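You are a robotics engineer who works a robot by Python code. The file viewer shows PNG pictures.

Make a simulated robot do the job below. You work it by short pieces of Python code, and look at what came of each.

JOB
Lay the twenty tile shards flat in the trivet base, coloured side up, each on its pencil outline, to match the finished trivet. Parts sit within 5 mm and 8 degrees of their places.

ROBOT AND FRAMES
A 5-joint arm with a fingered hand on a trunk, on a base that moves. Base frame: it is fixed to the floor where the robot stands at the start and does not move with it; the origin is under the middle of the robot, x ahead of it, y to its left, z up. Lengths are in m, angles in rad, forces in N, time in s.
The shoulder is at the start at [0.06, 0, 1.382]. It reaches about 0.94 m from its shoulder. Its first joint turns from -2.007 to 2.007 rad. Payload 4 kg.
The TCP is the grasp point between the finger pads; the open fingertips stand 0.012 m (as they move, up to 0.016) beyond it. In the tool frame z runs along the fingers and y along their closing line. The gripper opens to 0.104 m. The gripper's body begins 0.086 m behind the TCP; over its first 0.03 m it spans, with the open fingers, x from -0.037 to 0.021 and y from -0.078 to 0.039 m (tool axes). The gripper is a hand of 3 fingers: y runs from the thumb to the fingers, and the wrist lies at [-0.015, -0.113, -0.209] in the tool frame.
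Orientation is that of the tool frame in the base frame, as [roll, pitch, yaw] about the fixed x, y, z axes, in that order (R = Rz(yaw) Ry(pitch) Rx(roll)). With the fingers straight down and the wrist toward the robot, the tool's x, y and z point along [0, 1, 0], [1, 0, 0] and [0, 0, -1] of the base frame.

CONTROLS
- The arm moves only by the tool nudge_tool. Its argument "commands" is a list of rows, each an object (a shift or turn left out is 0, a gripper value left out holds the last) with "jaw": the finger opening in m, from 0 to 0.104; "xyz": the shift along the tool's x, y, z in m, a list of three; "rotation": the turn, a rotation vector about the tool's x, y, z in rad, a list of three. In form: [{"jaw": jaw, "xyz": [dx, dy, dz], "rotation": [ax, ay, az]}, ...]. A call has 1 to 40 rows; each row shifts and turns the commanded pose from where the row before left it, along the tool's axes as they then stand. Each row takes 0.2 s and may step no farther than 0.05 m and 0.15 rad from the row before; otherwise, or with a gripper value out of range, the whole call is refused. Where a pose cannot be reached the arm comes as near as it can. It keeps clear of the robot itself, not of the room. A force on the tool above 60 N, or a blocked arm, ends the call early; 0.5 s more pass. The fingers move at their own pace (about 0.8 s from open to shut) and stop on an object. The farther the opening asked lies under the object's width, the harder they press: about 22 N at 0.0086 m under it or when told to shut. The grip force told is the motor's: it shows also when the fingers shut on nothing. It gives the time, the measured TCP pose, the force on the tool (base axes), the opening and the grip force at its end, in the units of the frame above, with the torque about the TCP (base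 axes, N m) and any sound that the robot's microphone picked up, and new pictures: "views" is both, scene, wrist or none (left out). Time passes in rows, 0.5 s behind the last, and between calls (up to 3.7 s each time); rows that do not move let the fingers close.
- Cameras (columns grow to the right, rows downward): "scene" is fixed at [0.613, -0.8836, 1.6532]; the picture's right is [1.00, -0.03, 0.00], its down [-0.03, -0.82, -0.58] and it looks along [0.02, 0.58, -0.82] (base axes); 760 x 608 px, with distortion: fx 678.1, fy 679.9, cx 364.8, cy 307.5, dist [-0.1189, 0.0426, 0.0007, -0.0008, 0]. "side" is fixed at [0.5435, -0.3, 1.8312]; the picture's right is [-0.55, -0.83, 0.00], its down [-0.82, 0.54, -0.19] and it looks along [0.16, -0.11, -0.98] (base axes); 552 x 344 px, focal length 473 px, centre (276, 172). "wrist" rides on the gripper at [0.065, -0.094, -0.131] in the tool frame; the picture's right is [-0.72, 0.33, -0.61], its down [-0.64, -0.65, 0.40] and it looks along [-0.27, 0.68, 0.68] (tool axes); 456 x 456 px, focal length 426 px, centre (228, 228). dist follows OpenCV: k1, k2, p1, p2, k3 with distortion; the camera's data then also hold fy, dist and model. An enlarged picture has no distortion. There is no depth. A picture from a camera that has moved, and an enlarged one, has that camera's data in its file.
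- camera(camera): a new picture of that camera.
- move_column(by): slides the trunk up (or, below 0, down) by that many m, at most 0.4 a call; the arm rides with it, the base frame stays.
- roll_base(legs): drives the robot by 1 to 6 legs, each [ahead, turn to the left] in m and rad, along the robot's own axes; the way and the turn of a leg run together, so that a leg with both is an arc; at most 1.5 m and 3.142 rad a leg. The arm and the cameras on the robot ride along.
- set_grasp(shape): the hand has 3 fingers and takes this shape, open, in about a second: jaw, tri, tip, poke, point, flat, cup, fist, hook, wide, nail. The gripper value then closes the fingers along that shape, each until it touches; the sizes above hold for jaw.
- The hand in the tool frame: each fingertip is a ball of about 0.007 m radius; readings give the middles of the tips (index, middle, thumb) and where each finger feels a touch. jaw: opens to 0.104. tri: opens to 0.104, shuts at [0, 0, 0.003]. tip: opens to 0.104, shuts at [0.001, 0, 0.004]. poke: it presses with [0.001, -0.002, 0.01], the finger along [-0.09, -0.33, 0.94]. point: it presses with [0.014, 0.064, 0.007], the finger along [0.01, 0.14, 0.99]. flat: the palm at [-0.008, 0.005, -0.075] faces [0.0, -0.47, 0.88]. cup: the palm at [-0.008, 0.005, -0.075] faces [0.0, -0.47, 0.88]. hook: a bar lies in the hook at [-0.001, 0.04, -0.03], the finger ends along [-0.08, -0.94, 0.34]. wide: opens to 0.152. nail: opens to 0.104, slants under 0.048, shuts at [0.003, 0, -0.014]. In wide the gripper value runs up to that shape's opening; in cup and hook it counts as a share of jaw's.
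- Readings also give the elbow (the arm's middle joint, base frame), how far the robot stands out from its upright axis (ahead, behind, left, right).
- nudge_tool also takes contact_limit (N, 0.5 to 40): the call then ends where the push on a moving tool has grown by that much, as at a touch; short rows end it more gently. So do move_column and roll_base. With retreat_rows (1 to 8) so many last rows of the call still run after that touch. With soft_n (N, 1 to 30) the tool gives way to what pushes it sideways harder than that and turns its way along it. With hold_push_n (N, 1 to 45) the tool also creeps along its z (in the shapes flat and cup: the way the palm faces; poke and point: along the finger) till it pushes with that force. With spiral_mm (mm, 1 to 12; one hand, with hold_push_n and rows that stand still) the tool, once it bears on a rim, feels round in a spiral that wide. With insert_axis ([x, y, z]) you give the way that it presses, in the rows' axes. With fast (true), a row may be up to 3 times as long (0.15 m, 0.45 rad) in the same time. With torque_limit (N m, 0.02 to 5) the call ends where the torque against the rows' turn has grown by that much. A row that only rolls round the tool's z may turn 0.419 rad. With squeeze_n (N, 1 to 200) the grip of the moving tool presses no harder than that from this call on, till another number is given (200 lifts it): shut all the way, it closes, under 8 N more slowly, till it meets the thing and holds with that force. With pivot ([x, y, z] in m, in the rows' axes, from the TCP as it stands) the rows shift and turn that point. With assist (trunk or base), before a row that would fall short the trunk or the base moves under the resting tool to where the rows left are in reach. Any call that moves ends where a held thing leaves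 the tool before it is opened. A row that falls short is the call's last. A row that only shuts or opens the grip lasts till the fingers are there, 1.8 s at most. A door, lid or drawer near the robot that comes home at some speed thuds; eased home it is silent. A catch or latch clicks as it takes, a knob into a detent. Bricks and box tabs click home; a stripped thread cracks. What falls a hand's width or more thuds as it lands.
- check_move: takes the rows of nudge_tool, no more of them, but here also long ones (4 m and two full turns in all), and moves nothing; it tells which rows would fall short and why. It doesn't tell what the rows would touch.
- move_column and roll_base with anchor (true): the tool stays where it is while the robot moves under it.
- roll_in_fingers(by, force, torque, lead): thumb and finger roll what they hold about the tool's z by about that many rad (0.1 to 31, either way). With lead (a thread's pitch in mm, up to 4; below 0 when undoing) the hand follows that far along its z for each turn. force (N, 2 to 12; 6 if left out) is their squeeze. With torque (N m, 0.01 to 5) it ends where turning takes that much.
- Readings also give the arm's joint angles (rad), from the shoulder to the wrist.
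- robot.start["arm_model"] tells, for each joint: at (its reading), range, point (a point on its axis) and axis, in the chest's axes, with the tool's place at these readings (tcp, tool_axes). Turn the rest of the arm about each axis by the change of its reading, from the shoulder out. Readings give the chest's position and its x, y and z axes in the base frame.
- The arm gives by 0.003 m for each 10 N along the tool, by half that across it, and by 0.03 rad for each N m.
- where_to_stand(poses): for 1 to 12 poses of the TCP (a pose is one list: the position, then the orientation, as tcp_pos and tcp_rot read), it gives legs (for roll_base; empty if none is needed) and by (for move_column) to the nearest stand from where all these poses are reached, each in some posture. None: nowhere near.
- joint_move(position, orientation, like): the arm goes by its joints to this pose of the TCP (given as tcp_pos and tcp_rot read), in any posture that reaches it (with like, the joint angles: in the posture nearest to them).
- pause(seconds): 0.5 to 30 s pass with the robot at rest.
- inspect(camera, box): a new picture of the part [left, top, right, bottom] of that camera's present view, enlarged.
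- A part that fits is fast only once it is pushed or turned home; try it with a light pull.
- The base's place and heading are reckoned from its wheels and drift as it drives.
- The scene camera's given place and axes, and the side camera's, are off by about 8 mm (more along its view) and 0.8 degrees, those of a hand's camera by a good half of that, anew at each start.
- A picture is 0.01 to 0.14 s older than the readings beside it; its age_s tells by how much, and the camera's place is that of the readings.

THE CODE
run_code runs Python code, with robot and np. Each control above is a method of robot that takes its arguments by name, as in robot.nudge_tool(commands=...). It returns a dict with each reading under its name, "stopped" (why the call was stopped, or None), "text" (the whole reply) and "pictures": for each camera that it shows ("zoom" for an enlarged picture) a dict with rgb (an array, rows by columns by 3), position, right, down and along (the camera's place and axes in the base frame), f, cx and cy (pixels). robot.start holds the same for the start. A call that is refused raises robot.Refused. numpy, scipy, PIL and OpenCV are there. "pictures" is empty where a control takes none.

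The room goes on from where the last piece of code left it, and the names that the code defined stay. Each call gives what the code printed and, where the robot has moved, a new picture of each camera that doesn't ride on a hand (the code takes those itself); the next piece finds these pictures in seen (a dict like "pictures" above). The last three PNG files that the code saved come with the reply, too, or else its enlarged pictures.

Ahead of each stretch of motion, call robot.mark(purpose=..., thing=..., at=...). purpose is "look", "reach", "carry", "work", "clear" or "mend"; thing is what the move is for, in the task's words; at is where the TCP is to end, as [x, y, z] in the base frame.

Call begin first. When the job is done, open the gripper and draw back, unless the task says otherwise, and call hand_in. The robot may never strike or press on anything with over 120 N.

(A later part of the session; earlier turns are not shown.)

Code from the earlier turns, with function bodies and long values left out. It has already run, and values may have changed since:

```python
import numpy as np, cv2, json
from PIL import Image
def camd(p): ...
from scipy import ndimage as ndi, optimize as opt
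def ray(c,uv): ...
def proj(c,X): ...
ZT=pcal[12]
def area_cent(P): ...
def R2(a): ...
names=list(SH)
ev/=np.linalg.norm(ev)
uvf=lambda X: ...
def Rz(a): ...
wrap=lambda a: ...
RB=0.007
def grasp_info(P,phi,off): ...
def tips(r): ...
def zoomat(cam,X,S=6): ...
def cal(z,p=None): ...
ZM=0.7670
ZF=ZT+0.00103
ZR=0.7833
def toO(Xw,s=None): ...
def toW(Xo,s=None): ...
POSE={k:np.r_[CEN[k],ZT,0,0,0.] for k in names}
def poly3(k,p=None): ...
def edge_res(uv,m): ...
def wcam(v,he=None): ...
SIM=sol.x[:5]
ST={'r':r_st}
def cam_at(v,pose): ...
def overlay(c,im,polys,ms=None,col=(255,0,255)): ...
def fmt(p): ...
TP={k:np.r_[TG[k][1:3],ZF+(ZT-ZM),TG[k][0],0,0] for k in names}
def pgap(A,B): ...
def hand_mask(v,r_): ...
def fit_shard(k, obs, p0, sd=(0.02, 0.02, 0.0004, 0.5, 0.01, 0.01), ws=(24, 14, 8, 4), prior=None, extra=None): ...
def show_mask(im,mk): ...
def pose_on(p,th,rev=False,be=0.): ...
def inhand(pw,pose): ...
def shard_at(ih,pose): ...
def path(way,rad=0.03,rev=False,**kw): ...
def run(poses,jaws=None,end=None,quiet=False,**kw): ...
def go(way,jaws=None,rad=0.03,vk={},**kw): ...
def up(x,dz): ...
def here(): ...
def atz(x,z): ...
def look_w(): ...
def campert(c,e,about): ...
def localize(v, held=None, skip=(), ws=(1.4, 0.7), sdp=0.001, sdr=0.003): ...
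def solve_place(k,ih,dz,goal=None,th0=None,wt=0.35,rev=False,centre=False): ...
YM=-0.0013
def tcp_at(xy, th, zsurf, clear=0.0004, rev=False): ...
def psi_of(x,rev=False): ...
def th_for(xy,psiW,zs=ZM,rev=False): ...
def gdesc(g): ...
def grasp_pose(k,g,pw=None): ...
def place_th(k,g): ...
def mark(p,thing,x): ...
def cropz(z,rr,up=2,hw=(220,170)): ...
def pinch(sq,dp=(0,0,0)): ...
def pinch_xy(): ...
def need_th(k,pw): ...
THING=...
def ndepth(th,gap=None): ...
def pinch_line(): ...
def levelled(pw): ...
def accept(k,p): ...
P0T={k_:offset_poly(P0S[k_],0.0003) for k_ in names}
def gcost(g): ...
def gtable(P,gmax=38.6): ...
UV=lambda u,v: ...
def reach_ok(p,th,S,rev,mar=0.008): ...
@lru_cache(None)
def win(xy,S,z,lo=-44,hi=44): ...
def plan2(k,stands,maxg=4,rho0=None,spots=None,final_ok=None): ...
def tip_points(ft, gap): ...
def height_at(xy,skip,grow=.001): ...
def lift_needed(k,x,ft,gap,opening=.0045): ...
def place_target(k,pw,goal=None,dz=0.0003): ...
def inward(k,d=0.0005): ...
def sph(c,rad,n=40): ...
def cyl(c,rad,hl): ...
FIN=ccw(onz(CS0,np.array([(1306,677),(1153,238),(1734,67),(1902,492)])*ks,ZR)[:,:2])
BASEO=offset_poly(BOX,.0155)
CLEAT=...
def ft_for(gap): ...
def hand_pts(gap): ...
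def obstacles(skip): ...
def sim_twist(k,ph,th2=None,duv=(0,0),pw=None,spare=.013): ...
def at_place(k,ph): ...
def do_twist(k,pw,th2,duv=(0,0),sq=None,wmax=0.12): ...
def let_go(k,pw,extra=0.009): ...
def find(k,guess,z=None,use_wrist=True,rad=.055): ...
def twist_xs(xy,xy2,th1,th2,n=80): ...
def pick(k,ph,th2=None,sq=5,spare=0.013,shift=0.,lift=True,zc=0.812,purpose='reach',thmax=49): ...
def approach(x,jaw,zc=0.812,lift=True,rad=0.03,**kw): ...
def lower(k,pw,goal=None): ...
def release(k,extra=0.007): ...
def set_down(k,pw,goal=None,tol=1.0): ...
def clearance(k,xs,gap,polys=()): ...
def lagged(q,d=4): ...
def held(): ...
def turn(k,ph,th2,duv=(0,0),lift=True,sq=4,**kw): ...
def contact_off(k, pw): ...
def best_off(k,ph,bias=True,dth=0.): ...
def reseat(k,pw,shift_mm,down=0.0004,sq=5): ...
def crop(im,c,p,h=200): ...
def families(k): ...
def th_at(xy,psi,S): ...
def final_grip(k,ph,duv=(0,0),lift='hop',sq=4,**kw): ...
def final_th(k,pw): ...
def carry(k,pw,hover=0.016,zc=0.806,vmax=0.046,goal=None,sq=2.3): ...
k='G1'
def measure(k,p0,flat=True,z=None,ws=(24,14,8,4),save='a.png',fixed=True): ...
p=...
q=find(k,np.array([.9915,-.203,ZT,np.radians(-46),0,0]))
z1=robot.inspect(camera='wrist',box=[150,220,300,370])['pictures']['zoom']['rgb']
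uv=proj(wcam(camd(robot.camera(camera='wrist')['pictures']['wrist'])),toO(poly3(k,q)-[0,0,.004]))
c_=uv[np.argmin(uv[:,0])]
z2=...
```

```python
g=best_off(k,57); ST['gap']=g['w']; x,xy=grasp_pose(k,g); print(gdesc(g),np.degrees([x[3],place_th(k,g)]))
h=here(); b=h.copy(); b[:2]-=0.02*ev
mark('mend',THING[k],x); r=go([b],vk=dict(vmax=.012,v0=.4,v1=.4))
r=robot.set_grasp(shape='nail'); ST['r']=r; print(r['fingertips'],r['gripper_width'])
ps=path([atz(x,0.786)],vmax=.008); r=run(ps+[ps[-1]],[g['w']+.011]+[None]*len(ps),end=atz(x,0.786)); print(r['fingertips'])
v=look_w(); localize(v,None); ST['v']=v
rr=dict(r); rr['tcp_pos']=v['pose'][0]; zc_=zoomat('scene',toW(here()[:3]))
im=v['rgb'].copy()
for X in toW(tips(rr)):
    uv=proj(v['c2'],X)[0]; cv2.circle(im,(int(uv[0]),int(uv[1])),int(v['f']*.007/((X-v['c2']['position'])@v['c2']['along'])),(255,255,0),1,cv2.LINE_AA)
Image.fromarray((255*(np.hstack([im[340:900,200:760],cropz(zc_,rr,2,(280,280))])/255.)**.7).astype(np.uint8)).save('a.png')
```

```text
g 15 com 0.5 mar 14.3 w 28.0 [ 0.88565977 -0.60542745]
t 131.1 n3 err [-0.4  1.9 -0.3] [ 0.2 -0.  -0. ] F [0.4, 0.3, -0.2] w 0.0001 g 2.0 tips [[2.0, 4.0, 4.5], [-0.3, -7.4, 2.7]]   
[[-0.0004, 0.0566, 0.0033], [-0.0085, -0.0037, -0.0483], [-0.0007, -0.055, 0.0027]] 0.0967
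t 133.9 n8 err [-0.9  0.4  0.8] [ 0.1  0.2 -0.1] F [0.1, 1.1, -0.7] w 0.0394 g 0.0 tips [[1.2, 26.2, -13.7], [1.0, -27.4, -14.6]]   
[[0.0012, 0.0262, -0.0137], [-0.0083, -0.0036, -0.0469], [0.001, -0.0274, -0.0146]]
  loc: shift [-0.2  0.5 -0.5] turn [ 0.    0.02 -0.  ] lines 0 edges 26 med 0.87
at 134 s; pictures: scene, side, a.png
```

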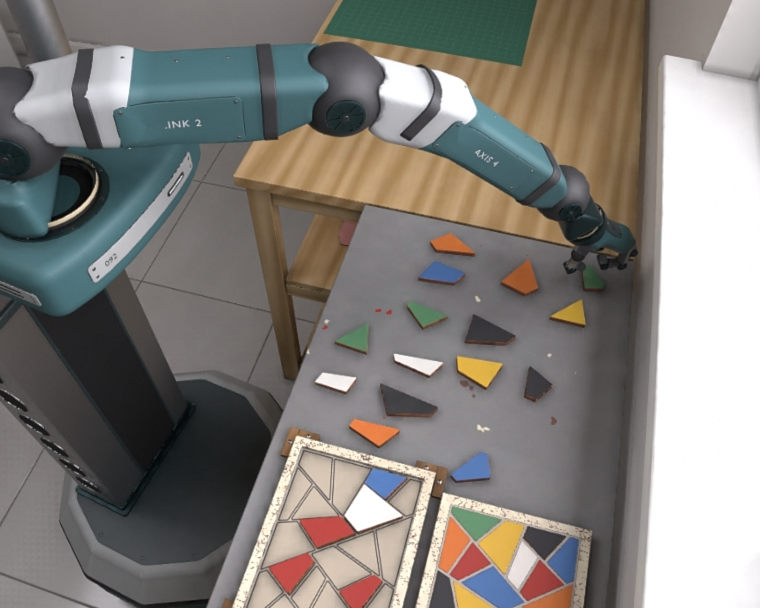

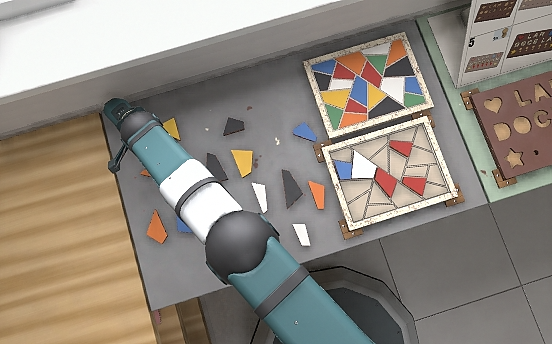

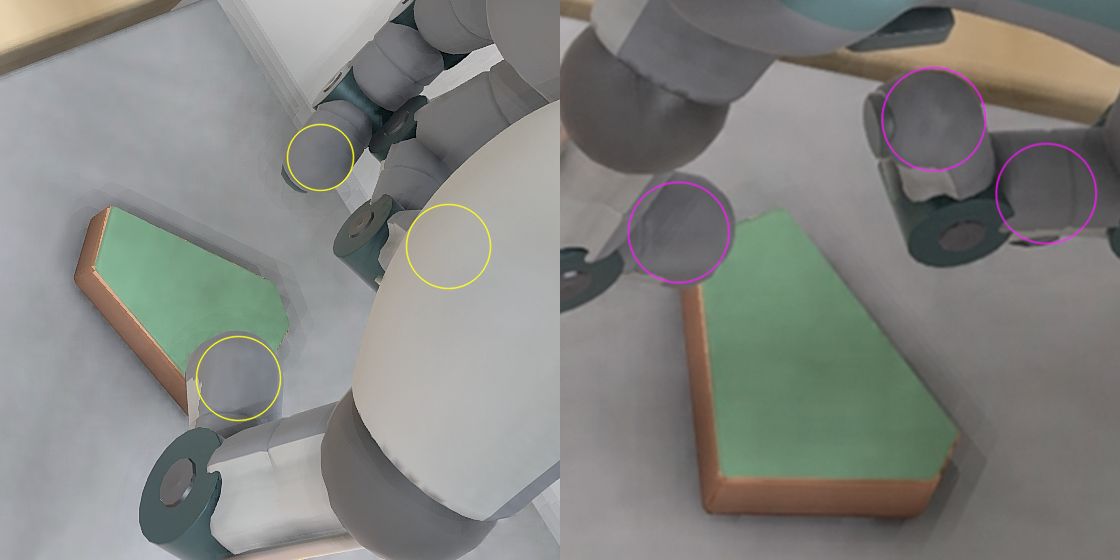

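```python
ct=cam_at(v,(np.zeros(3),np.eye(3)))
def on_x(c,uv,xp): d=ray(c,uv)[0]; return np.round((c['position']+d*(xp-c['position'][0])/d[0])*1e3,1)
print('tIP',on_x(ct,(377,821),.0105),'iDIP',on_x(ct,(540,422),.0105),'mDIP',on_x(ct,(563,568),-.001),'mPIP',on_x(ct,(597,468),-.003))
print(r['stands out'], 'tcp v',uvf(toW(here()[:3])))
zc_=zoomat('scene',toW(here()[:3])+[0,0,.02]); Image.fromarray(np.hstack([cv2.resize((255*(zc_['rgb'][150:450,130:630]/255.)**.7).astype(np.uint8),None,fx=2,fy=2,interpolation=cv2.INTER_CUBIC),cv2.resize((255*(v['rgb'][300:600,450:750]/255.)**.7).astype(np.uint8),None,fx=2,fy=2,interpolation=cv2.INTER_CUBIC)])).save('a.png')
cs_=cal(zc_); Rt=v['pose'][1]; cst=dict(cs_); cst['position']=Rt.T@(toO(cs_['position'])-v['pose'][0])
for k_ in('right','down','along'): cst[k_]=Rt.T@Rz(SIM[3])@cs_[k_]
```

```text
tIP [ 10.5 -51.8 -25.6] iDIP [ 10.5  33.3 -26.4] mDIP [ -1.    0.3 -32.9] mPIP [ -3.   29.6 -30.9]
[0.739, 0.286, 0.464, 0.326] tcp v [[0.06265993 0.40939909]]
at 134 s; pictures: a.png
```

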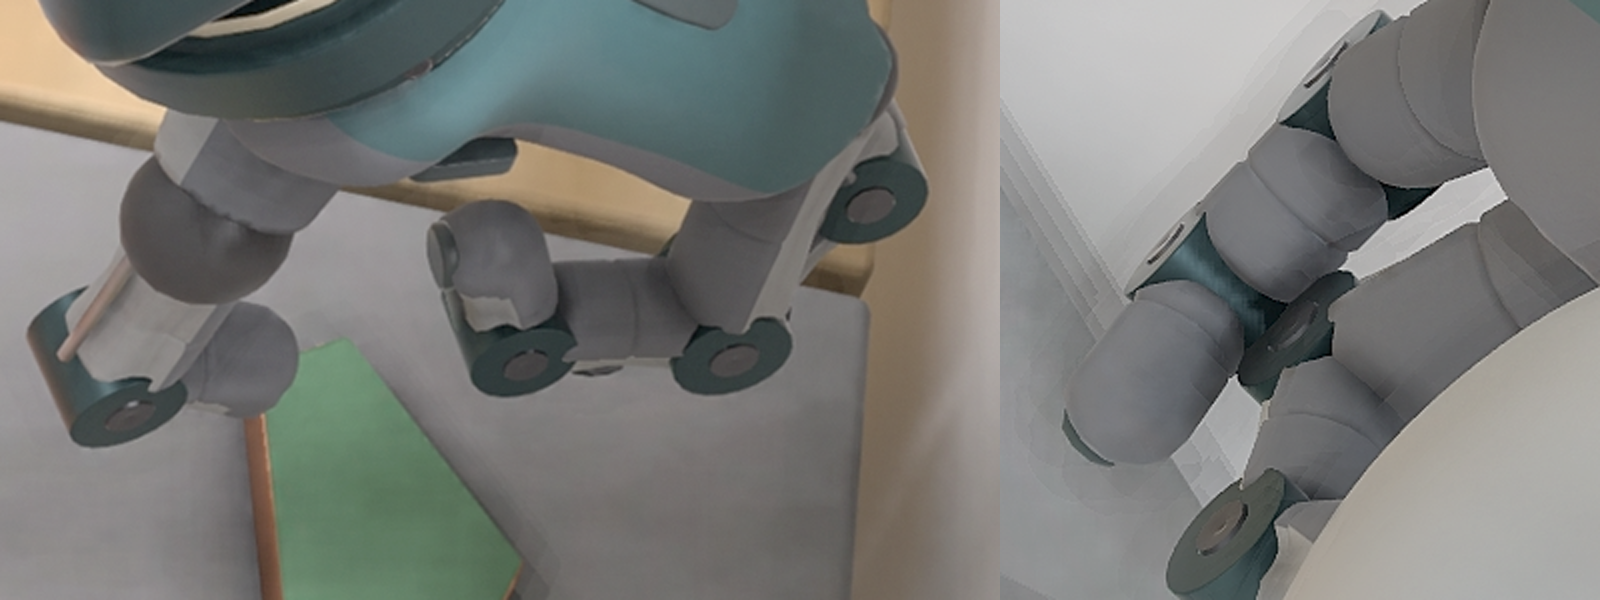

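```python
h=here(); R_=pose_on(h[:3],h[3]); ft=np.array(r['fingertips']); midt=(ft[0]+ft[2])/2
tgt=toO(np.r_[xy,ZM]); x=h.copy(); x[:2]=tgt[:2]-(R_@[midt[0],-.001,midt[2]])[:2]-v['e'][:2]; x[2]=tgt[2]-0.0047+0.003; x[4]=0
print(x-h); mark('mend',THING[k],x)
ps=path([x],vmax=.01,v0=.3,v1=.3); r=run(ps,end=x)
p0,R_=ST['cmd']; r=run([(p0-[0,0,d],R_) for d in np.arange(.0015,.0091,.0015)],contact_limit=2.5)
print('tcp over mat',(ST['cmd'][0][2]-tgt[2])*1e3)
p=measure(k,POSE[k])
```

```text
[ 9.46816746e-06 -1.31350652e-03 -2.80067821e-02  0.00000000e+00
  0.00000000e+00]
t 135.1 n5 err [-0.5 -0.3 -0.4] [-0.1  0.3 -0.1] F [-1.0, -0.3, 0.3] w 0.0377 g 0.0 tips [[1.2, 26.2, -13.7], [1.0, -27.4, -14.6]]   
t 136.7 n6 err [ 0.3 -0.4  4.7] [-0.   0.1 -0.1] F [-0.3, 0.4, 0.8] w 0.0384 g 0.0 tips [[0.8, 27.2, -13.7], [1.0, -27.4, -14.6]] touch [[4.6, 23.3, -6.6], None, None] stopped in row 6: the force on the tool changed by as much as was asked; the commanded pose now lies on the row's line, as far along as the tool got 
tcp over mat -6.09919521744362
  loc: shift [0. 0. 0.] turn [0. 0. 0.] lines 0 edges 0 med 9.00
  hand by shard [ 1.2 -0.1 -1.1]
  G1 xyz [ 0.9909 -0.2036  0.7759] yaw -49.8 tilt [-0.  -0.4] | d [ 0.  -0.   0.1] -0.1 inl [29, 12, 38, 17, 2] rms 0.85 cams [57, 45, 0] sd [0.1, 0.1, 0.2, 0.4, 0.2, 0.2]
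at 137 s; pictures: scene, side, a.png
```

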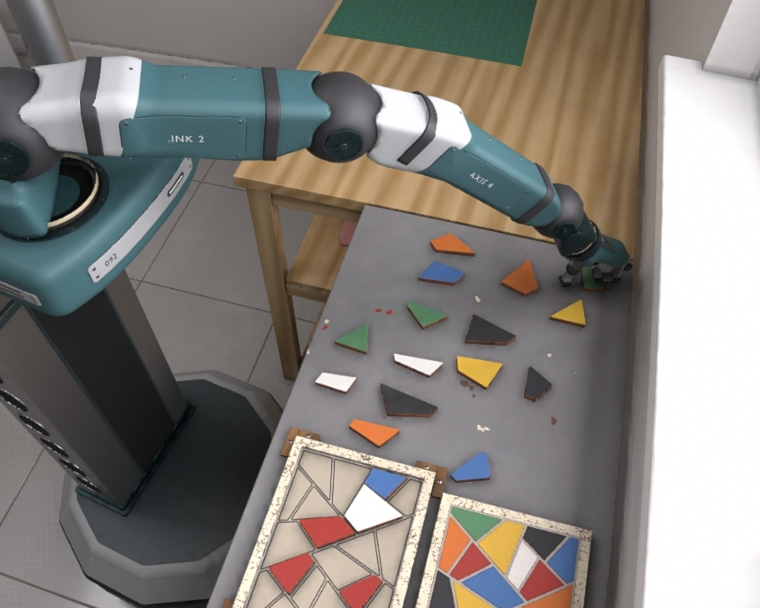

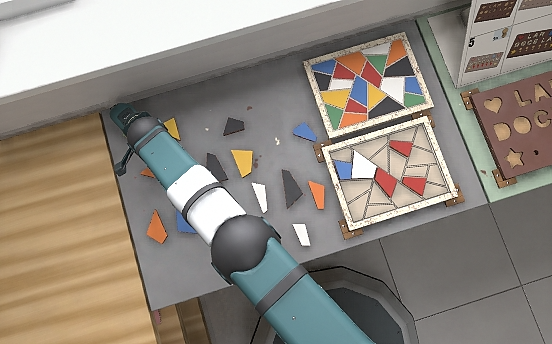

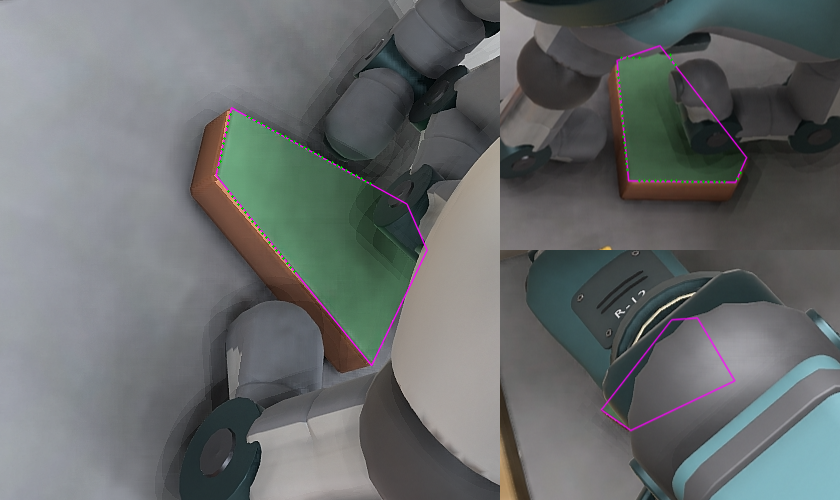

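```python
ZB=-0.0140
def pinch_line():
    ft=np.array(ST['r']['fingertips']); return (ft[0]+ft[2])/2
def pinch_xy():
    p,R=ST['cmd']; return toW(p+R@[XM,YM,ZB])[:2]
XM=0.001; YM=-0.001
def contact_off(k,pw):
    p,R=ST['v']['pose']; ft=np.array(ST['r']['fingertips']); c=toW(p+R@np.array([(ft[0,0]+ft[2,0])/4+XM/2,0,ZB]))[:2]
    y=Rz(-SIM[3])@R[:,1]; phi=np.arctan2(y[1],y[0])-pw[3]; d=np.array([np.cos(phi),np.sin(phi)]); n=np.array([-d[1],d[0]])
    off=((c-pw[:2])@R2(pw[3]))@n; g=grasp_info(P0T[k],phi,off)
    if g is None: return np.nan,np.nan
    c1=off*n+(g['mid']@d+g['w']/2+RB)*d-RB*g['n'][0]; c2=off*n+(g['mid']@d-g['w']/2-RB)*d-RB*g['n'][1]
    t=(c1@d)/((c1-c2)@d); return float(((c1+(c2-c1)*t)@n-area_cent(P0T[k])[1]@n)*1e3),float(np.degrees(g['g']))
print(contact_off(k,p))
r=pinch(5,(0,0,-0.0004)); print(r['fingertips'])
p=measure(k,POSE[k],flat=False); print(contact_off(k,p))
```

```text
(-1.3866456105484228, 14.626294250072444)
t 138.4 n2 err [-0.8  0.9 -0.9] [-0.   0.1 -0.1] F [0.0, 0.1, 1.6] w 0.0242 g 4.9 tips [[1.6, 18.4, -13.4], [1.8, -21.4, -15.3]] touch [[0.8, 14.4, -9.6], None, [0.6, -15.0, -13.0]]  
[[0.0016, 0.0184, -0.0134], [-0.0089, -0.0039, -0.0523], [0.0018, -0.0214, -0.0153]]
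  loc: shift [0. 0. 0.] turn [0. 0. 0.] lines 0 edges 0 med 9.00
  hand by shard [-0.1 -0.2 -0.3]
  G1 xyz [ 0.9892 -0.2047  0.7768] yaw -50.1 tilt [-2.9  0.1] | d [-1.7 -1.2  1. ] -0.5 inl [13, 12, 28, 17, 3] rms 0.62 cams [37, 44, 0] sd [0.2, 0.2, 0.2, 0.7, 0.7, 0.8]
(0.06489132776583457, 15.153865919415692)
at 138 s; pictures: scene, side, a.png
```

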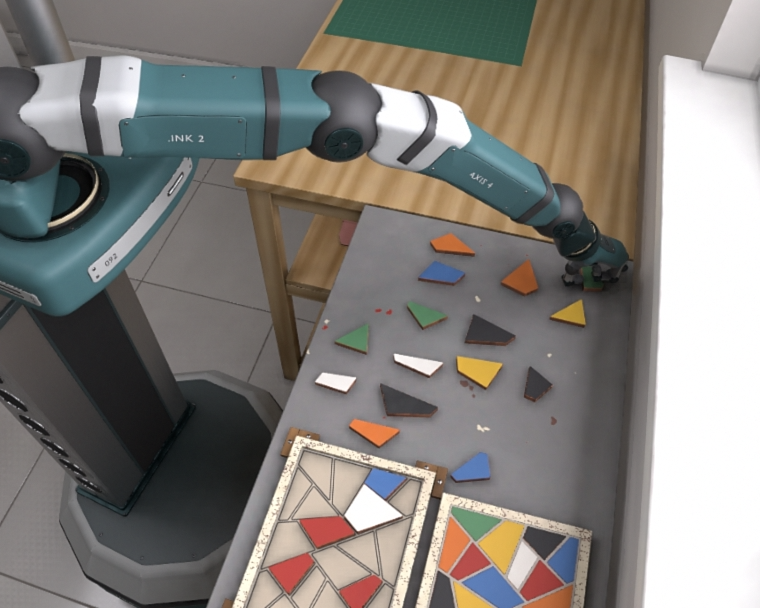

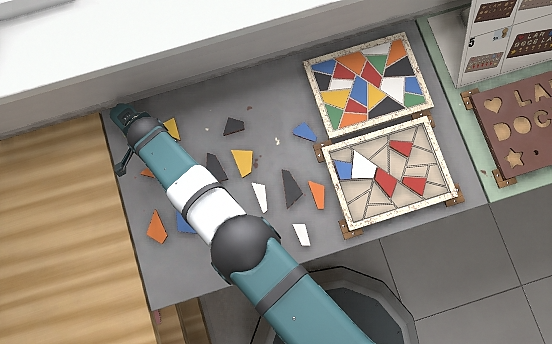

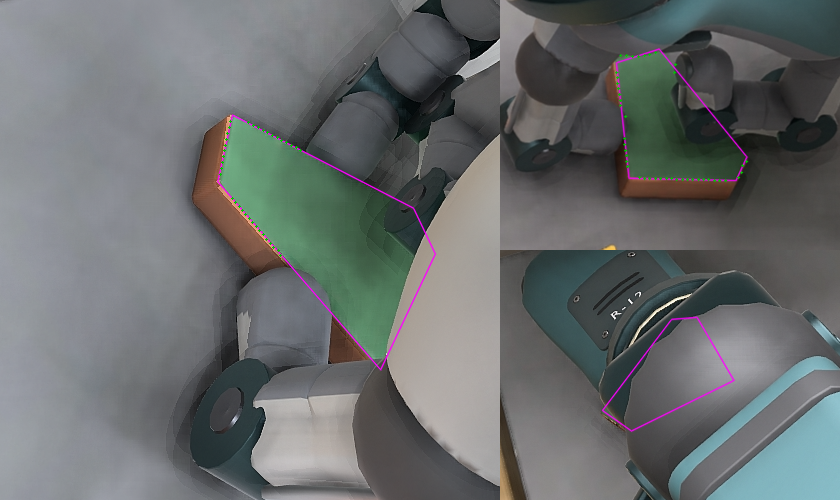

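```python
TIPFN=dict(ndepth=ndepth,tip_points=tip_points,ft_for=ft_for,hand_pts=hand_pts,hand_mask=hand_mask)
SHAPE='nail'
def set_model(s):
    global SHAPE,ZB,XM,YM,DZ
    SHAPE=s; ZB,XM,YM,DZ=(-0.0140,0.0012,-0.0012,-0.018) if s=='nail' else (0.0040,0.,-0.0013,0.)
set_model('nail')
def ndepth(th,gap=None):
    if SHAPE=='tip': return TIPFN['ndepth'](th,gap)
    return -0.0060*np.cos(th)+max(0.0035*np.sin(th),-0.0058*np.sin(th))
def tcp_at(xy,th,zsurf,clear=0.0004,rev=False):
    b=toO(np.r_[xy,zsurf]); p=b+[0,0,ndepth(th)+clear]
    for _ in range(3):
        R=pose_on(p,th,rev); p[:2]=b[:2]-(R@[XM,YM,ZB])[:2]
    return np.r_[p,th,0]
def ft_for(gap):
    if SHAPE=='tip': return TIPFN['ft_for'](gap)
    return np.array([[.0012,gap/2+.007,-.0136],[-.009,-.004,-.05],[.0012,-gap/2-.008,-.0148]])
def tip_points(ft,gap):
    if SHAPE=='tip': return TIPFN['tip_points'](ft,gap)
    out=[]
    for t,sg,rad,kn in((ft[0],1,.0070,[.001,.0145,-.0135]),(ft[2],-1,.0076,[0,-.0245,-.0105])):
        kn=np.array(kn); P=[sph(t+kn*a,rad,50) for a in(0,.3,.6)]+[cyl(t+kn,.009,.009)]
        P.append(np.array([[t[0]+sx,t[1]-sg*.004+sg*b,t[2]+(.0076 if sg>0 else .0080)-b*(.5 if sg>0 else .1)] for sx in(-.005,0,.005) for b in(0,.005,.009)]))
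        P=np.vstack(P); out.append(P[P[:,2]>t[2]-.012])
    return out
def hand_pts(gap):
    if SHAPE=='tip': return TIPFN['hand_pts'](gap)
    ft=ft_for(gap); a,b=tip_points(ft,gap); H=TIPFN['hand_pts'](gap)
    H.update(index=a,thumb=b,iDIP=cyl(ft[0]+[.001,.0145,-.0135],.008,.009),tIP=cyl(ft[2]+[0,-.0245,-.0105],.009,.009),iPIP=cyl([.006,.038+ft[0,1]*.55,-.048],.010,.009)); return H
def hand_mask(v,r_):
    if np.array(r_['fingertips'])[0,2]>-.004: return TIPFN['hand_mask'](v,r_)
    c=cam_at(v,(np.zeros(3),np.eye(3))); ft=np.array(r_['fingertips']); m=np.zeros(v['rgb'].shape[:2],np.uint8)
    def ball(X,rad):
        uv=proj(c,X)[0]; rr=c['f']*rad/((X-c['position'])@c['along']); a=np.linspace(0,6.28,20); return uv+rr*np.c_[np.cos(a),np.sin(a)]
    def hull(*ps): cv2.fillConvexPoly(m,cv2.convexHull(np.vstack(ps).astype(np.int32)),1)
    A=lambda l:np.array(l,float)
    hull(A([(912,230),(755,230),(680,285),(680,400),(912,690)])); hull(A([(912,400),(760,410),(630,465),(560,590),(540,720),(560,880),(660,890),(912,690)]))
    t=ft[2]; ip=t+[0,-.0245,-.0105]; hull(ball(t,.009),ball(ip,.0125)); hull(ball(ip,.0125),A([(560,735),(600,890)]))
    t=ft[0]; dp=t+[.001,.0135,-.0135]; hull(ball(t,.0087),ball(dp,.0115)); hull(ball(dp,.0115),A([(690,270),(710,390),(590,320)]))
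    hull(A([(528,590),(560,620),(700,400),(562,470),(535,550)]))
    return m>0
def place_target(k,pw,goal=None,dz=0.0003):
    goal=TP[k] if goal is None else goal
    pl,a=levelled(pw); xy=pinch_xy(); mid=(xy-pl[:2])@R2(pl[3]); rel=pl[3]-psi_of(here())
    xy2=goal[:2]+R2(goal[3])@mid; th=th_for(xy2,goal[3]-rel,ZF); x=tcp_at(xy2,th,ZF,0)
    need=lift_needed(k,x,ST['r']['fingertips'],ST['gap']); z_nail=x[2]+need.max()+.0002-ST['v']['e'][2]
    hp=lambda t:ZB*np.cos(t)
    z_sh=here()[2]-(pl[2]-goal[2]-dz)+hp(th)-hp(ST['th']); x[2]=max(z_nail,z_sh); ST['fall']=x[2]-z_sh+dz
    print('  swing %.1f deg, th %.1f -> %.1f, shift'%(np.degrees(a),np.degrees(ST['th']),np.degrees(th)),np.round((x-here())[:3]*1e3,1),'tips need',np.round(need*1e3,1),'bottom over floor at release %.1f mm'%(ST['fall']*1e3))
    return x
def carry(k,pw,hover=0.016,zc=0.808,vmax=0.042,goal=None):
    zc+=DZ; pw=pw.copy(); pw[2]=max(ZT,min(pw[2],ZT+.002)); pw[4:]=0
    th2=need_th(k,pw); h=here(); xy=pinch_xy()
    if abs(th2-h[3])>np.radians(3):
        h2=tcp_at(xy,th2,ZM); h2[2]=h[2]+ndepth(th2)-ndepth(h[3]); dps=wrap(psi_of(h2)-psi_of(h))
        pw[:2]=xy+R2(dps)@(pw[:2]-xy); pw[3]+=dps; ih=inhand(pw,(h2[:3],pose_on(h2[:3],h2[3]))); 
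        pre=path([h2],wmax=.08,v0=.3,v1=.3)
    else: h2=h; ih=inhand(pw,ST['cmd']); pre=[]
    x,s_=solve_place(k,ih,hover,th0=h2[3],goal=goal,centre=True,wt=.2); x[4]=0; print('  extra roll %.1f, place th %.1f'%(np.degrees(h2[3]-h[3]),np.degrees(x[3])))
    keep=dict(ST)
    if pre: ST['cmd']=pre[-1]; ST['th'],ST['be']=h2[3],h2[4]
    ps=pre+path([atz(h2,zc),atz(x,zc+.006),x],rad=.022,vmax=vmax,acc=.22,v0=.04,v1=.1); ST.update(keep)
    mark('carry',THING[k],up(x,-hover)); r=run(ps,end=x); ST['ih']=ih
    if r['stopped']: return None
    return measure(k,shard_at(ih,ST['cmd']),flat=False)
p=carry(k,p,goal=inward(k),hover=.017)
if p is not None: x=place_target(k,p,inward(k)); Image.fromarray(show_mask(ST['v']['rgb'],ST['v']['mk'])).resize((600,600)).save('b.png')
```

```text
extra roll 0.0, place th -0.9
t 142.4 n18 err [-0.8  0.4  0.1] [0.1 0.1 0. ] F [-0.8, 0.2, 0.3] w 0.0222 g 2.9 tips [[1.9, 18.1, -13.4], [1.8, -20.6, -14.3]] touch [[-1.0, 13.0, -9.9], None, [0.4, -14.3, -14.3]]  
  loc: shift [-0.2  0.  -0.3] turn [0.03 0.02 0.07] lines 48 edges 81 med 0.26
  G1 xyz [ 0.6657 -0.5688  0.8018] yaw -87.4 tilt [-3.8  3.9] | d [-0.  -0.2 -0.8] 0.4 inl [21, 15, 36, 22, 6] rms 0.84 cams [46, 40, 17] sd [0.1, 0.2, 0.2, 0.6, 1.2, 0.5]
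  swing 5.3 deg, th -0.9 -> -0.6, shift [ 0.1  0.4 -5.8] tips need [7.3 9.1] bottom over floor at release 10.2 mm
at 142 s; pictures: scene, side, a.png, b.png
```

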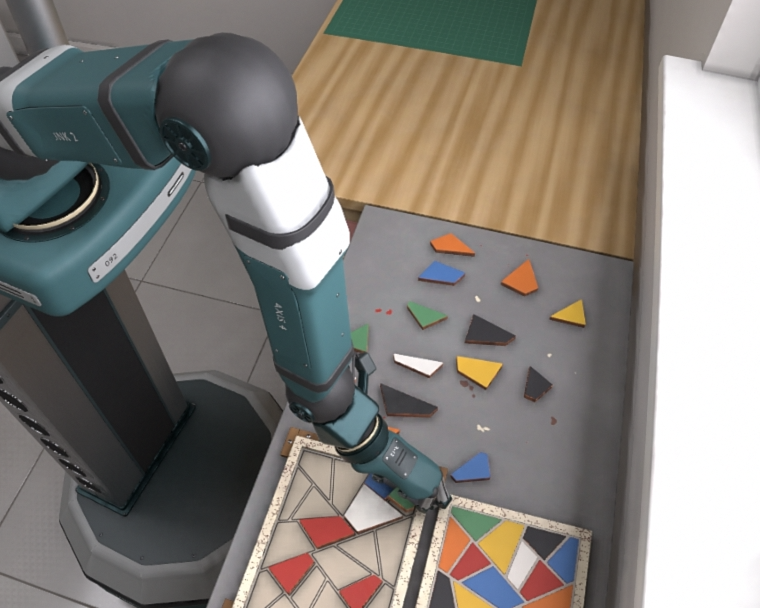

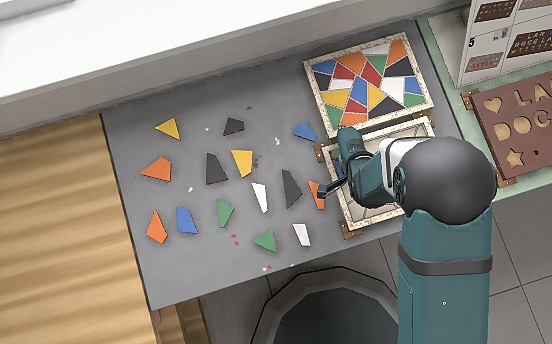

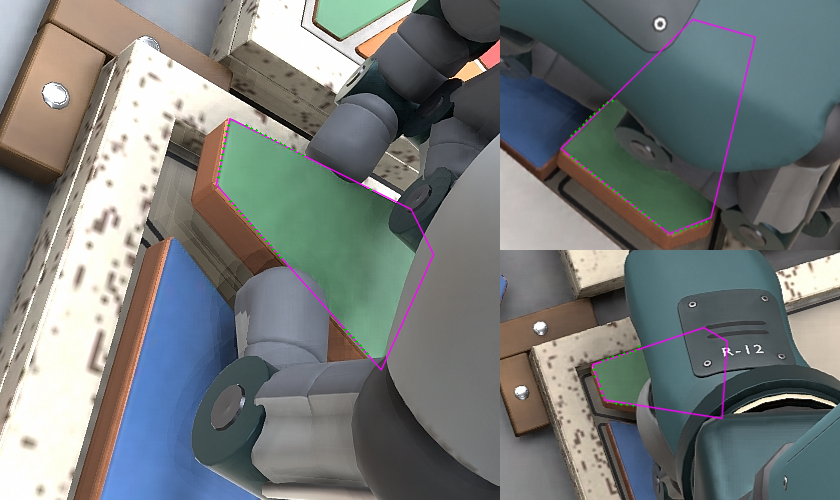

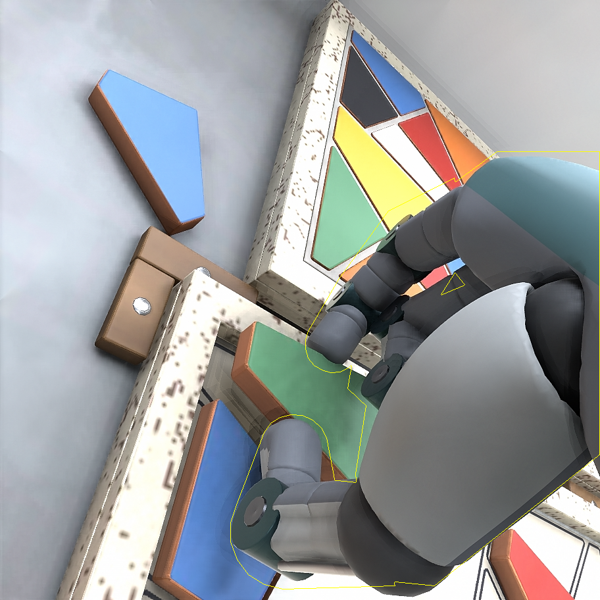

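```python
p=set_down(k,p,goal=inward(k,.0007))
```

```text
swing 5.3 deg, th -0.9 -> -0.7, shift [-0.1  0.2 -5.8] tips need [7.3 9.1] bottom over floor at release 10.2 mm
t 143.5 n3 err [ 0.4 -0.2 -0.4] [0.  0.1 0.1] F [-0.2, -0.2, 0.0] w 0.0222 g 3.1 tips [[1.9, 18.1, -13.4], [1.8, -20.6, -14.3]] touch [[-0.4, 13.8, -9.7], None, [1.2, -14.5, -14.0]]  
  loc: shift [ 0.1 -0.  -0.5] turn [-0.    0.08  0.14] lines 42 edges 83 med 0.22
  G1 xyz [ 0.6658 -0.5687  0.7958] yaw -87.6 tilt [-3.6  3.8] | d [ 0.2 -0.1 -0.2] 0.2 inl [20, 15, 36, 21, 6] rms 0.8 cams [45, 39, 16] sd [0.1, 0.2, 0.2, 0.6, 1.2, 0.6]
  held: off goal [ 0.2 -0.1  0.2] lowest 7.6
t 144.7 n1 err [ 0.4 -0.2 -0.6] [-0.   0.   0.1] F [0.6, 0.0, 0.6] w 0.0352 g 0.0 tips [[2.2, 24.2, -13.7], [1.5, -26.0, -15.3]]   {'mean force': [-0.17, -0.16, 0.03]}
  loc: shift [ 0.1  0.1 -0.5] turn [0.04 0.1  0.14] lines 41 edges 80 med 0.23
  G1 xyz [ 0.665  -0.5688  0.7859] yaw -87.2 tilt [-0.4 -1.3] | d [-1.4 -0.6  0.3] 0.5 inl [41, 17, 28, 32, 11] rms 0.85 cams [84, 44, 19] sd [0.1, 0.1, 0.2, 0.4, 0.4, 0.5]
  released: off [-1.4 -0.6  0.3] 0.5 deg
  loc: shift [ 0.1  0.  -0.5] turn [0.04 0.09 0.14] lines 41 edges 80 med 0.21
  G1 xyz [ 0.6651 -0.5688  0.7858] yaw -87.2 tilt [-0.1 -0.1] | d [ 0.1 -0.   0.2] -0.0 inl [41, 15, 25, 32, 14] rms 0.87 cams [84, 44, 18] sd [0.1, 0.1, 0.1, 0.4, 0.2, 0.2]
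G1 placed, off [-1.3 -0.6] mm 0.5 deg 6
at 145 s; pictures: scene, side, a.png
```

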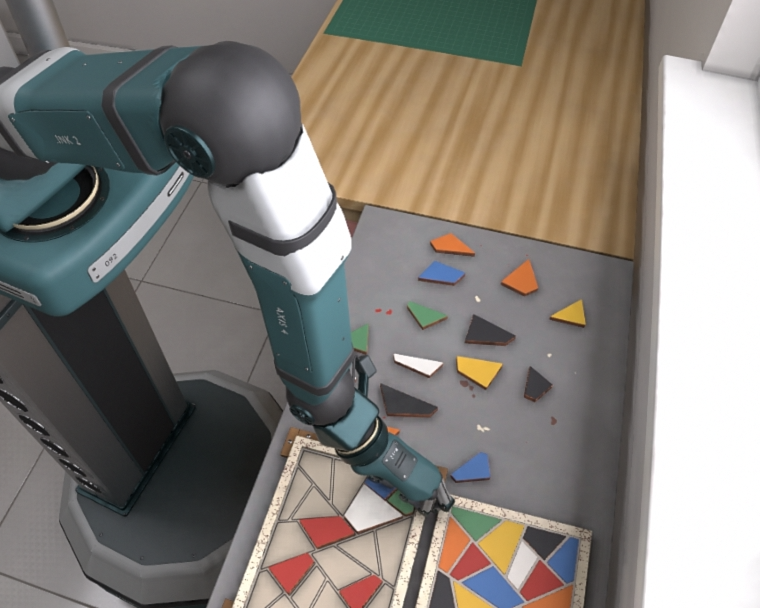

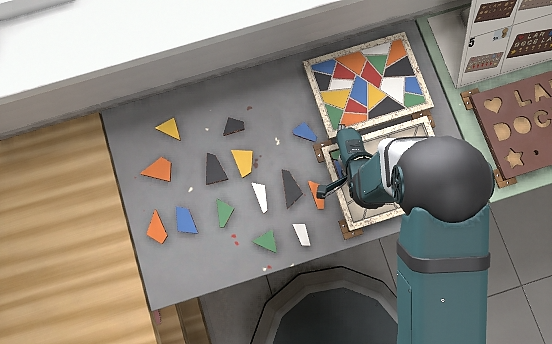

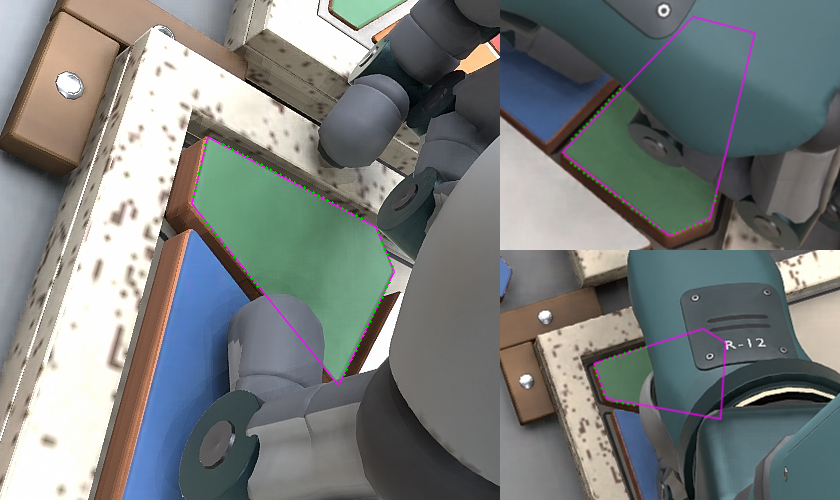

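```python
def obstacles(skip):
    return [(j,poly3(j)[:,:2],POSE[j][2]) for j in names if j!=skip]+[('fin',FIN,ZR),('base',BASEO,ZR)]+[('cleat',c_,ZM+.009) for c_ in CLEAT]
PRESS=0.0
for ph in(332,334): q=sim_twist('B2',ph,-25,(-.025,.012),spare=.009)
sim_twist('B2',290,pw=lagged(q,-4),spare=.009); at_place('B2',290)
print(); q=sim_twist('K1',326,-46,spare=.009); 
print(); sim_twist('Y1',328,-40,spare=.009); sim_twist('Y1',34,20,spare=.006)
print(); q=sim_twist('G2',46,24,spare=.009); sim_twist('G2',90,pw=lagged(q),spare=.009); at_place('G2',90)
print(); sim_twist('G3',328,-40,spare=.009); sim_twist('G3',32,20,spare=.006); at_place('G3',148)
```

```text
B2 332 g 30 com 3.6 mar 5.8 w 33.4 th 4->-25 yaw -0->40 reach True open [('tIP-mat', 10.4), ('thumb-cleat', 12.1)] sweep [('thumb-cleat', 6.7), ('tIP-cleat', 6.7)]
B2 334 g 28 com 2.5 mar 5.8 w 34.3 th 2->-25 yaw -0->38 reach True open [('thumb-cleat', 10.3), ('tIP-mat', 10.5)] sweep [('thumb-cleat', 5.9), ('tIP-cleat', 5.9)]
B2 290 g 16 com 0.5 mar 15.7 w 28.6 th 12->-20 yaw 34->76 reach True open [('tIP-mat', 9.6), ('mPIP-mat', 11.6)] sweep [('thumb-cleat', 7.1), ('tIP-cleat', 7.1)]
   place B2 290 g 16 com 0.5 mar 15.7 w 28.6 th -20 lift [0.1 6.5] reach True

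K1 326 g 18 com 0.6 mar 12.6 w 32.3 th 20->-46 yaw -0->72 reach True open [('mPIP-mat', 8.3), ('tIP-mat', 8.6)] sweep [('tIP-mat', 4.0), ('thumb-Y2', 4.8)]

Y1 328 g 28 com 1.0 mar 10.4 w 36.5 th 31->-40 yaw -0->78 reach True open [('mPIP-mat', 4.3), ('mDIP-mat', 6.2)] sweep [('mPIP-mat', 3.9), ('tIP-mat', 5.1)]
Y1 34 g 39 com 1.3 mar 13.2 w 43.9 th -25->20 yaw -0->-56 reach True open [('tIP-mat', 7.9), ('iDIP-mat', 10.0)] sweep [('tIP-mat', 7.5), ('mPIP-mat', 8.1)]

G2 46 g 19 com 0.6 mar 13.3 w 30.3 th -35->24 yaw 0->-71 reach True open [('tIP-mat', 6.3), ('iDIP-mat', 8.0)] sweep [('tIP-mat', 5.9), ('mPIP-mat', 6.6)]
G2 90 g 26 com 0.0 mar 6.1 w 34.8 th -14->23 yaw -67->-114 reach True open [('tIP-mat', 9.4), ('iDIP-mat', 11.9)] sweep [('mPIP-mat', 7.2), ('tIP-mat', 7.9)]
   place G2 90 g 26 com 0.0 mar 6.1 w 34.8 th 23 lift [7.2 4.5] reach True

G3 328 g 28 com 0.9 mar 13.6 w 35.0 th 26->-40 yaw -0->77 reach True open [('mPIP-mat', 6.4), ('tIP-mat', 7.9)] sweep [('tIP-mat', 5.1), ('mPIP-mat', 6.0)]
G3 32 g 37 com 1.3 mar 15.9 w 41.4 th -25->20 yaw -0->-59 reach True open [('tIP-mat', 7.9), ('iDIP-mat', 10.0)] sweep [('index-W2', 7.2), ('tIP-mat', 7.5)]
   place G3 148 g 28 com 0.9 mar 13.6 w 35.0 th 12 lift [ 9.4 -0.7] reach True
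at 145 s; pictures: none, as the robot has not moved
```

```python
PRESS=-0.0004
def pick(k,ph,th2=None,sq=5,spare=0.010,shift=0.,lift=True,zc=0.812,purpose='reach',thmax=49,bias=True):
    zc+=DZ; g=best_off(k,ph); ST['gap']=g['w']; x,xy=grasp_pose(k,g)
    t2=place_th(k,g) if th2 is None else np.radians(th2)
    g=best_off(k,ph,bias,dth=t2-x[3]); ST['gap']=g['w']; ST['g']=g; x,xy=grasp_pose(k,g); x[:2]+=shift*pose_on(x[:3],x[3])[:2,1]; x[2]+=.0004
    cl=clearance(k,[x],g['w']+spare); print(k,gdesc(g),'th %.1f -> %.1f'%(np.degrees(x[3]),np.degrees(t2)),cl[0])
    assert abs(np.degrees(x[3]))<thmax and cl[0][1]>2 and (SHAPE=='tip' or (g['w']+spare<=.0485 and x[3]<np.radians(27)))
    mark(purpose,THING[k],x); r=approach(x,g['w']+spare,zc=zc,lift=lift)
    if r['stopped']: return None
    v=look_w(); localize(v,None,ws=(2.5,1.2,.8),sdp=.001); ST['v']=v
    e=v['e'][:3].copy(); e[:2]=np.clip(e[:2],-.002,.002); e[2]=np.clip(e[2],-.0012,.0015)
    dp=-e*[.8,.8,.7]+[0,0,PRESS-.0008]
    r=pinch(sq,dp)
    p0=POSE[k].copy(); p0[:2]+=shift*pose_on(x[:3],x[3])[:2,1]
    return measure(k,p0,flat=SHAPE=='tip',ws=(16,8,4))
k='B2'
p=pick(k,334,-25,sq=3.5)
if p is not None: print(contact_off(k,p))
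```

```text
B2 g 28 com 0.1 mar 2.8 w 37.1 th 2.3 -> -25.0 ('thumb-cleat', 8.0)
t 146.8 n8 err [ 0.1 -0.4  0.4] [ 0.   0.  -0.1] F [-0.5, -0.2, -0.8] w 0.0463 g 0.0 tips [[1.1, 30.1, -14.9], [1.0, -30.6, -14.5]]   
  loc: shift [-0.1 -0.6  0.1] turn [ 0.02  0.01 -0.  ] lines 0 edges 29 med 0.29
t 147.8 n2 err [1.1 1.4 1.2] [ 0.1  0.1 -0.1] F [0.7, 0.0, 0.3] w 0.0330 g 3.1 tips [[2.5, 22.0, -14.2], [0.7, -26.8, -14.5]] touch [[-0.2, 16.9, -12.0], None, [-2.2, -19.0, -15.2]]  
  loc: shift [0. 0. 0.] turn [0. 0. 0.] lines 0 edges 0 med 9.00
  hand by shard [-0.  -0.4 -0.5]
  B2 xyz [ 0.7592 -0.5289  0.7752] yaw -0.1 tilt [-0.4 -0.4] | d [-1.2 -0.4 -0.6] -0.1 inl [6, 44, 7, 27, 19] rms 0.69 cams [47, 46, 13] sd [0.1, 0.1, 0.2, 0.5, 0.5, 0.6]
(1.0409066004665892, 28.514492601949595)
at 148 s; pictures: scene, side, a.png
```

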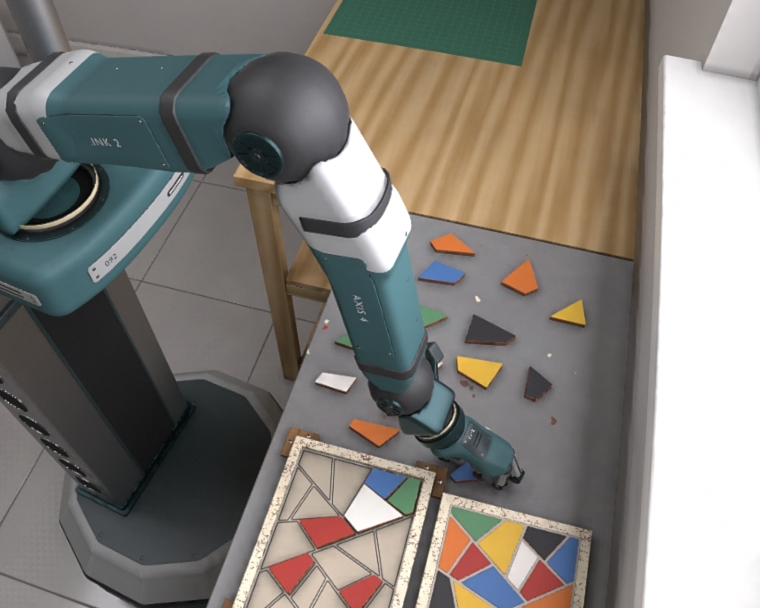

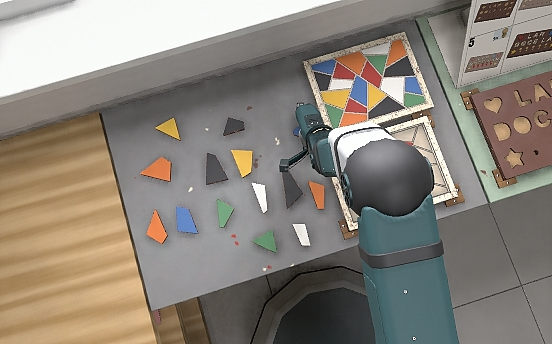

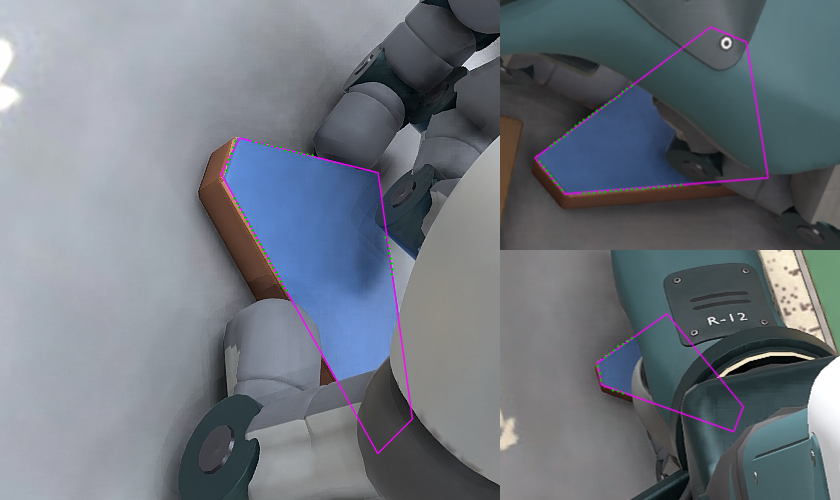

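```python
p[2]=ZT; p[4:]=0
p=do_twist(k,p,np.radians(-25),(-.025,.014)); print(contact_off(k,p))
```

```text
t 149.5 n11 err [-13.4  -7.5  -1.2] [ 15.1   0.6 -19. ] F [-0.2, 0.3, 0.2] w 0.0174 g 2.5 tips [[3.0, 13.8, -14.1], [2.3, -19.0, -15.7]] touch [[5.0, 7.8, -10.4], None, None] stopped in row 7: the held thing left the tool; the commanded pose is now the measured one 
  hand turned 18.1
  loc: shift [0. 0. 0.] turn [0. 0. 0.] lines 0 edges 0 med 9.00
  B2 xyz [ 0.7905 -0.5132  0.7761] yaw 6.4 tilt [4.2 0.9] | d [ 9.8 -2.1  0.3] -11.6 inl [0, 10, 0, 1, 0] rms 0.43 cams [10, 3, 0] sd [4.7, 3.1, 1.6, 6.3, 5.6, 3.7]
(nan, nan)
at 149 s; pictures: scene, side, a.png
```

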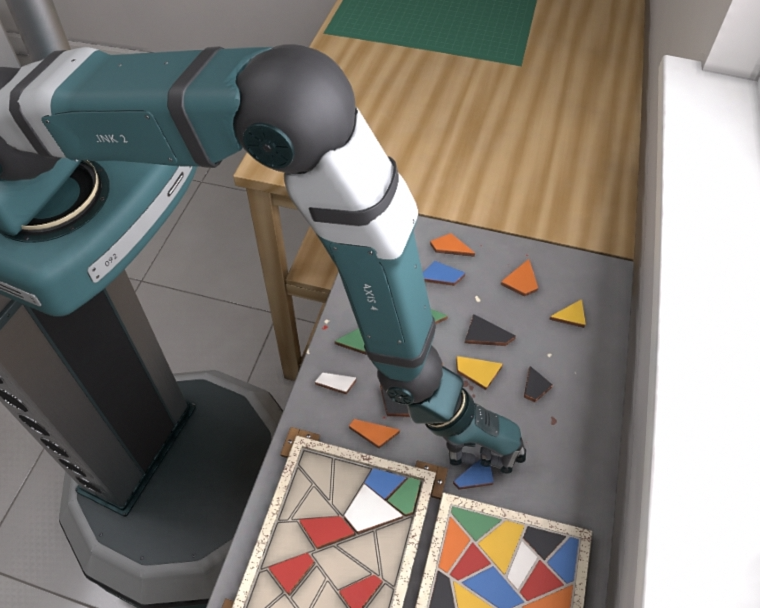

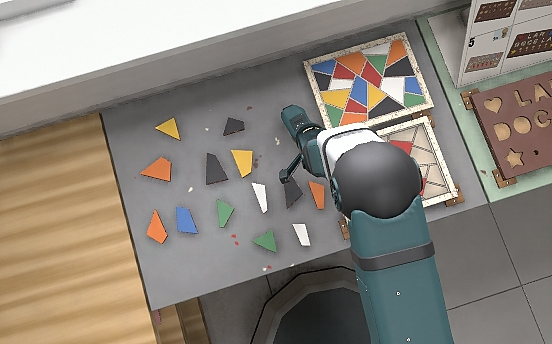

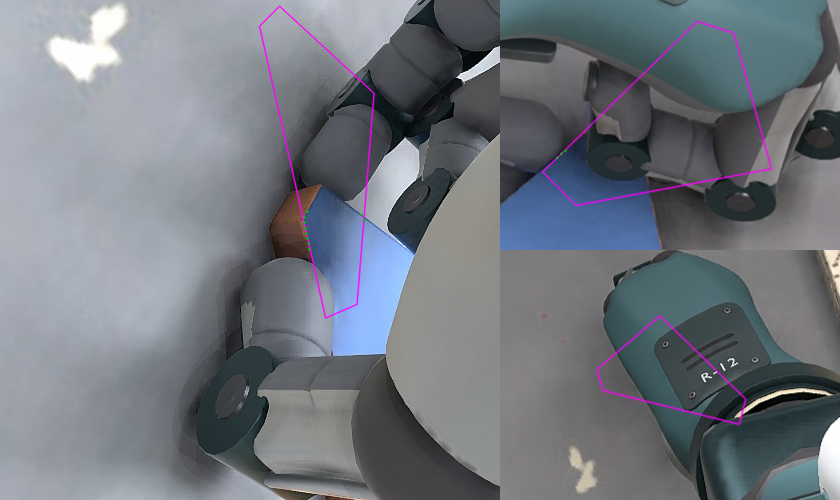

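```python
q=find(k,np.array([.762,-.538,ZT,0,0,0])); POSE[k]=q; print(uvf(q[:2]),[(j,round(pgap(poly3(k)[:,:2],B)*1e3,1)) for j,B,z in obstacles(k) if pgap(poly3(k)[:,:2],B)<.03])
```

```text
loc: shift [0. 0. 0.] turn [0. 0. 0.] lines 0 edges 0 med 9.00
 found B2 xyz [ 0.763  -0.5371  0.7758] yaw 2.8 tilt [ 0.1 -0. ] {'n': 82, 'inl': [3, 28, 6, 27, 16], 'rms': 0.92, 'sd': [0.1, 0.1, 0.2, 0.4, 0.2, 0.2]} 1296
[[0.44967889 0.28761245]] [('fin', np.float64(16.3)), ('base', np.float64(25.9)), ('cleat', np.float64(12.9))]
at 149 s; pictures: a.png
```

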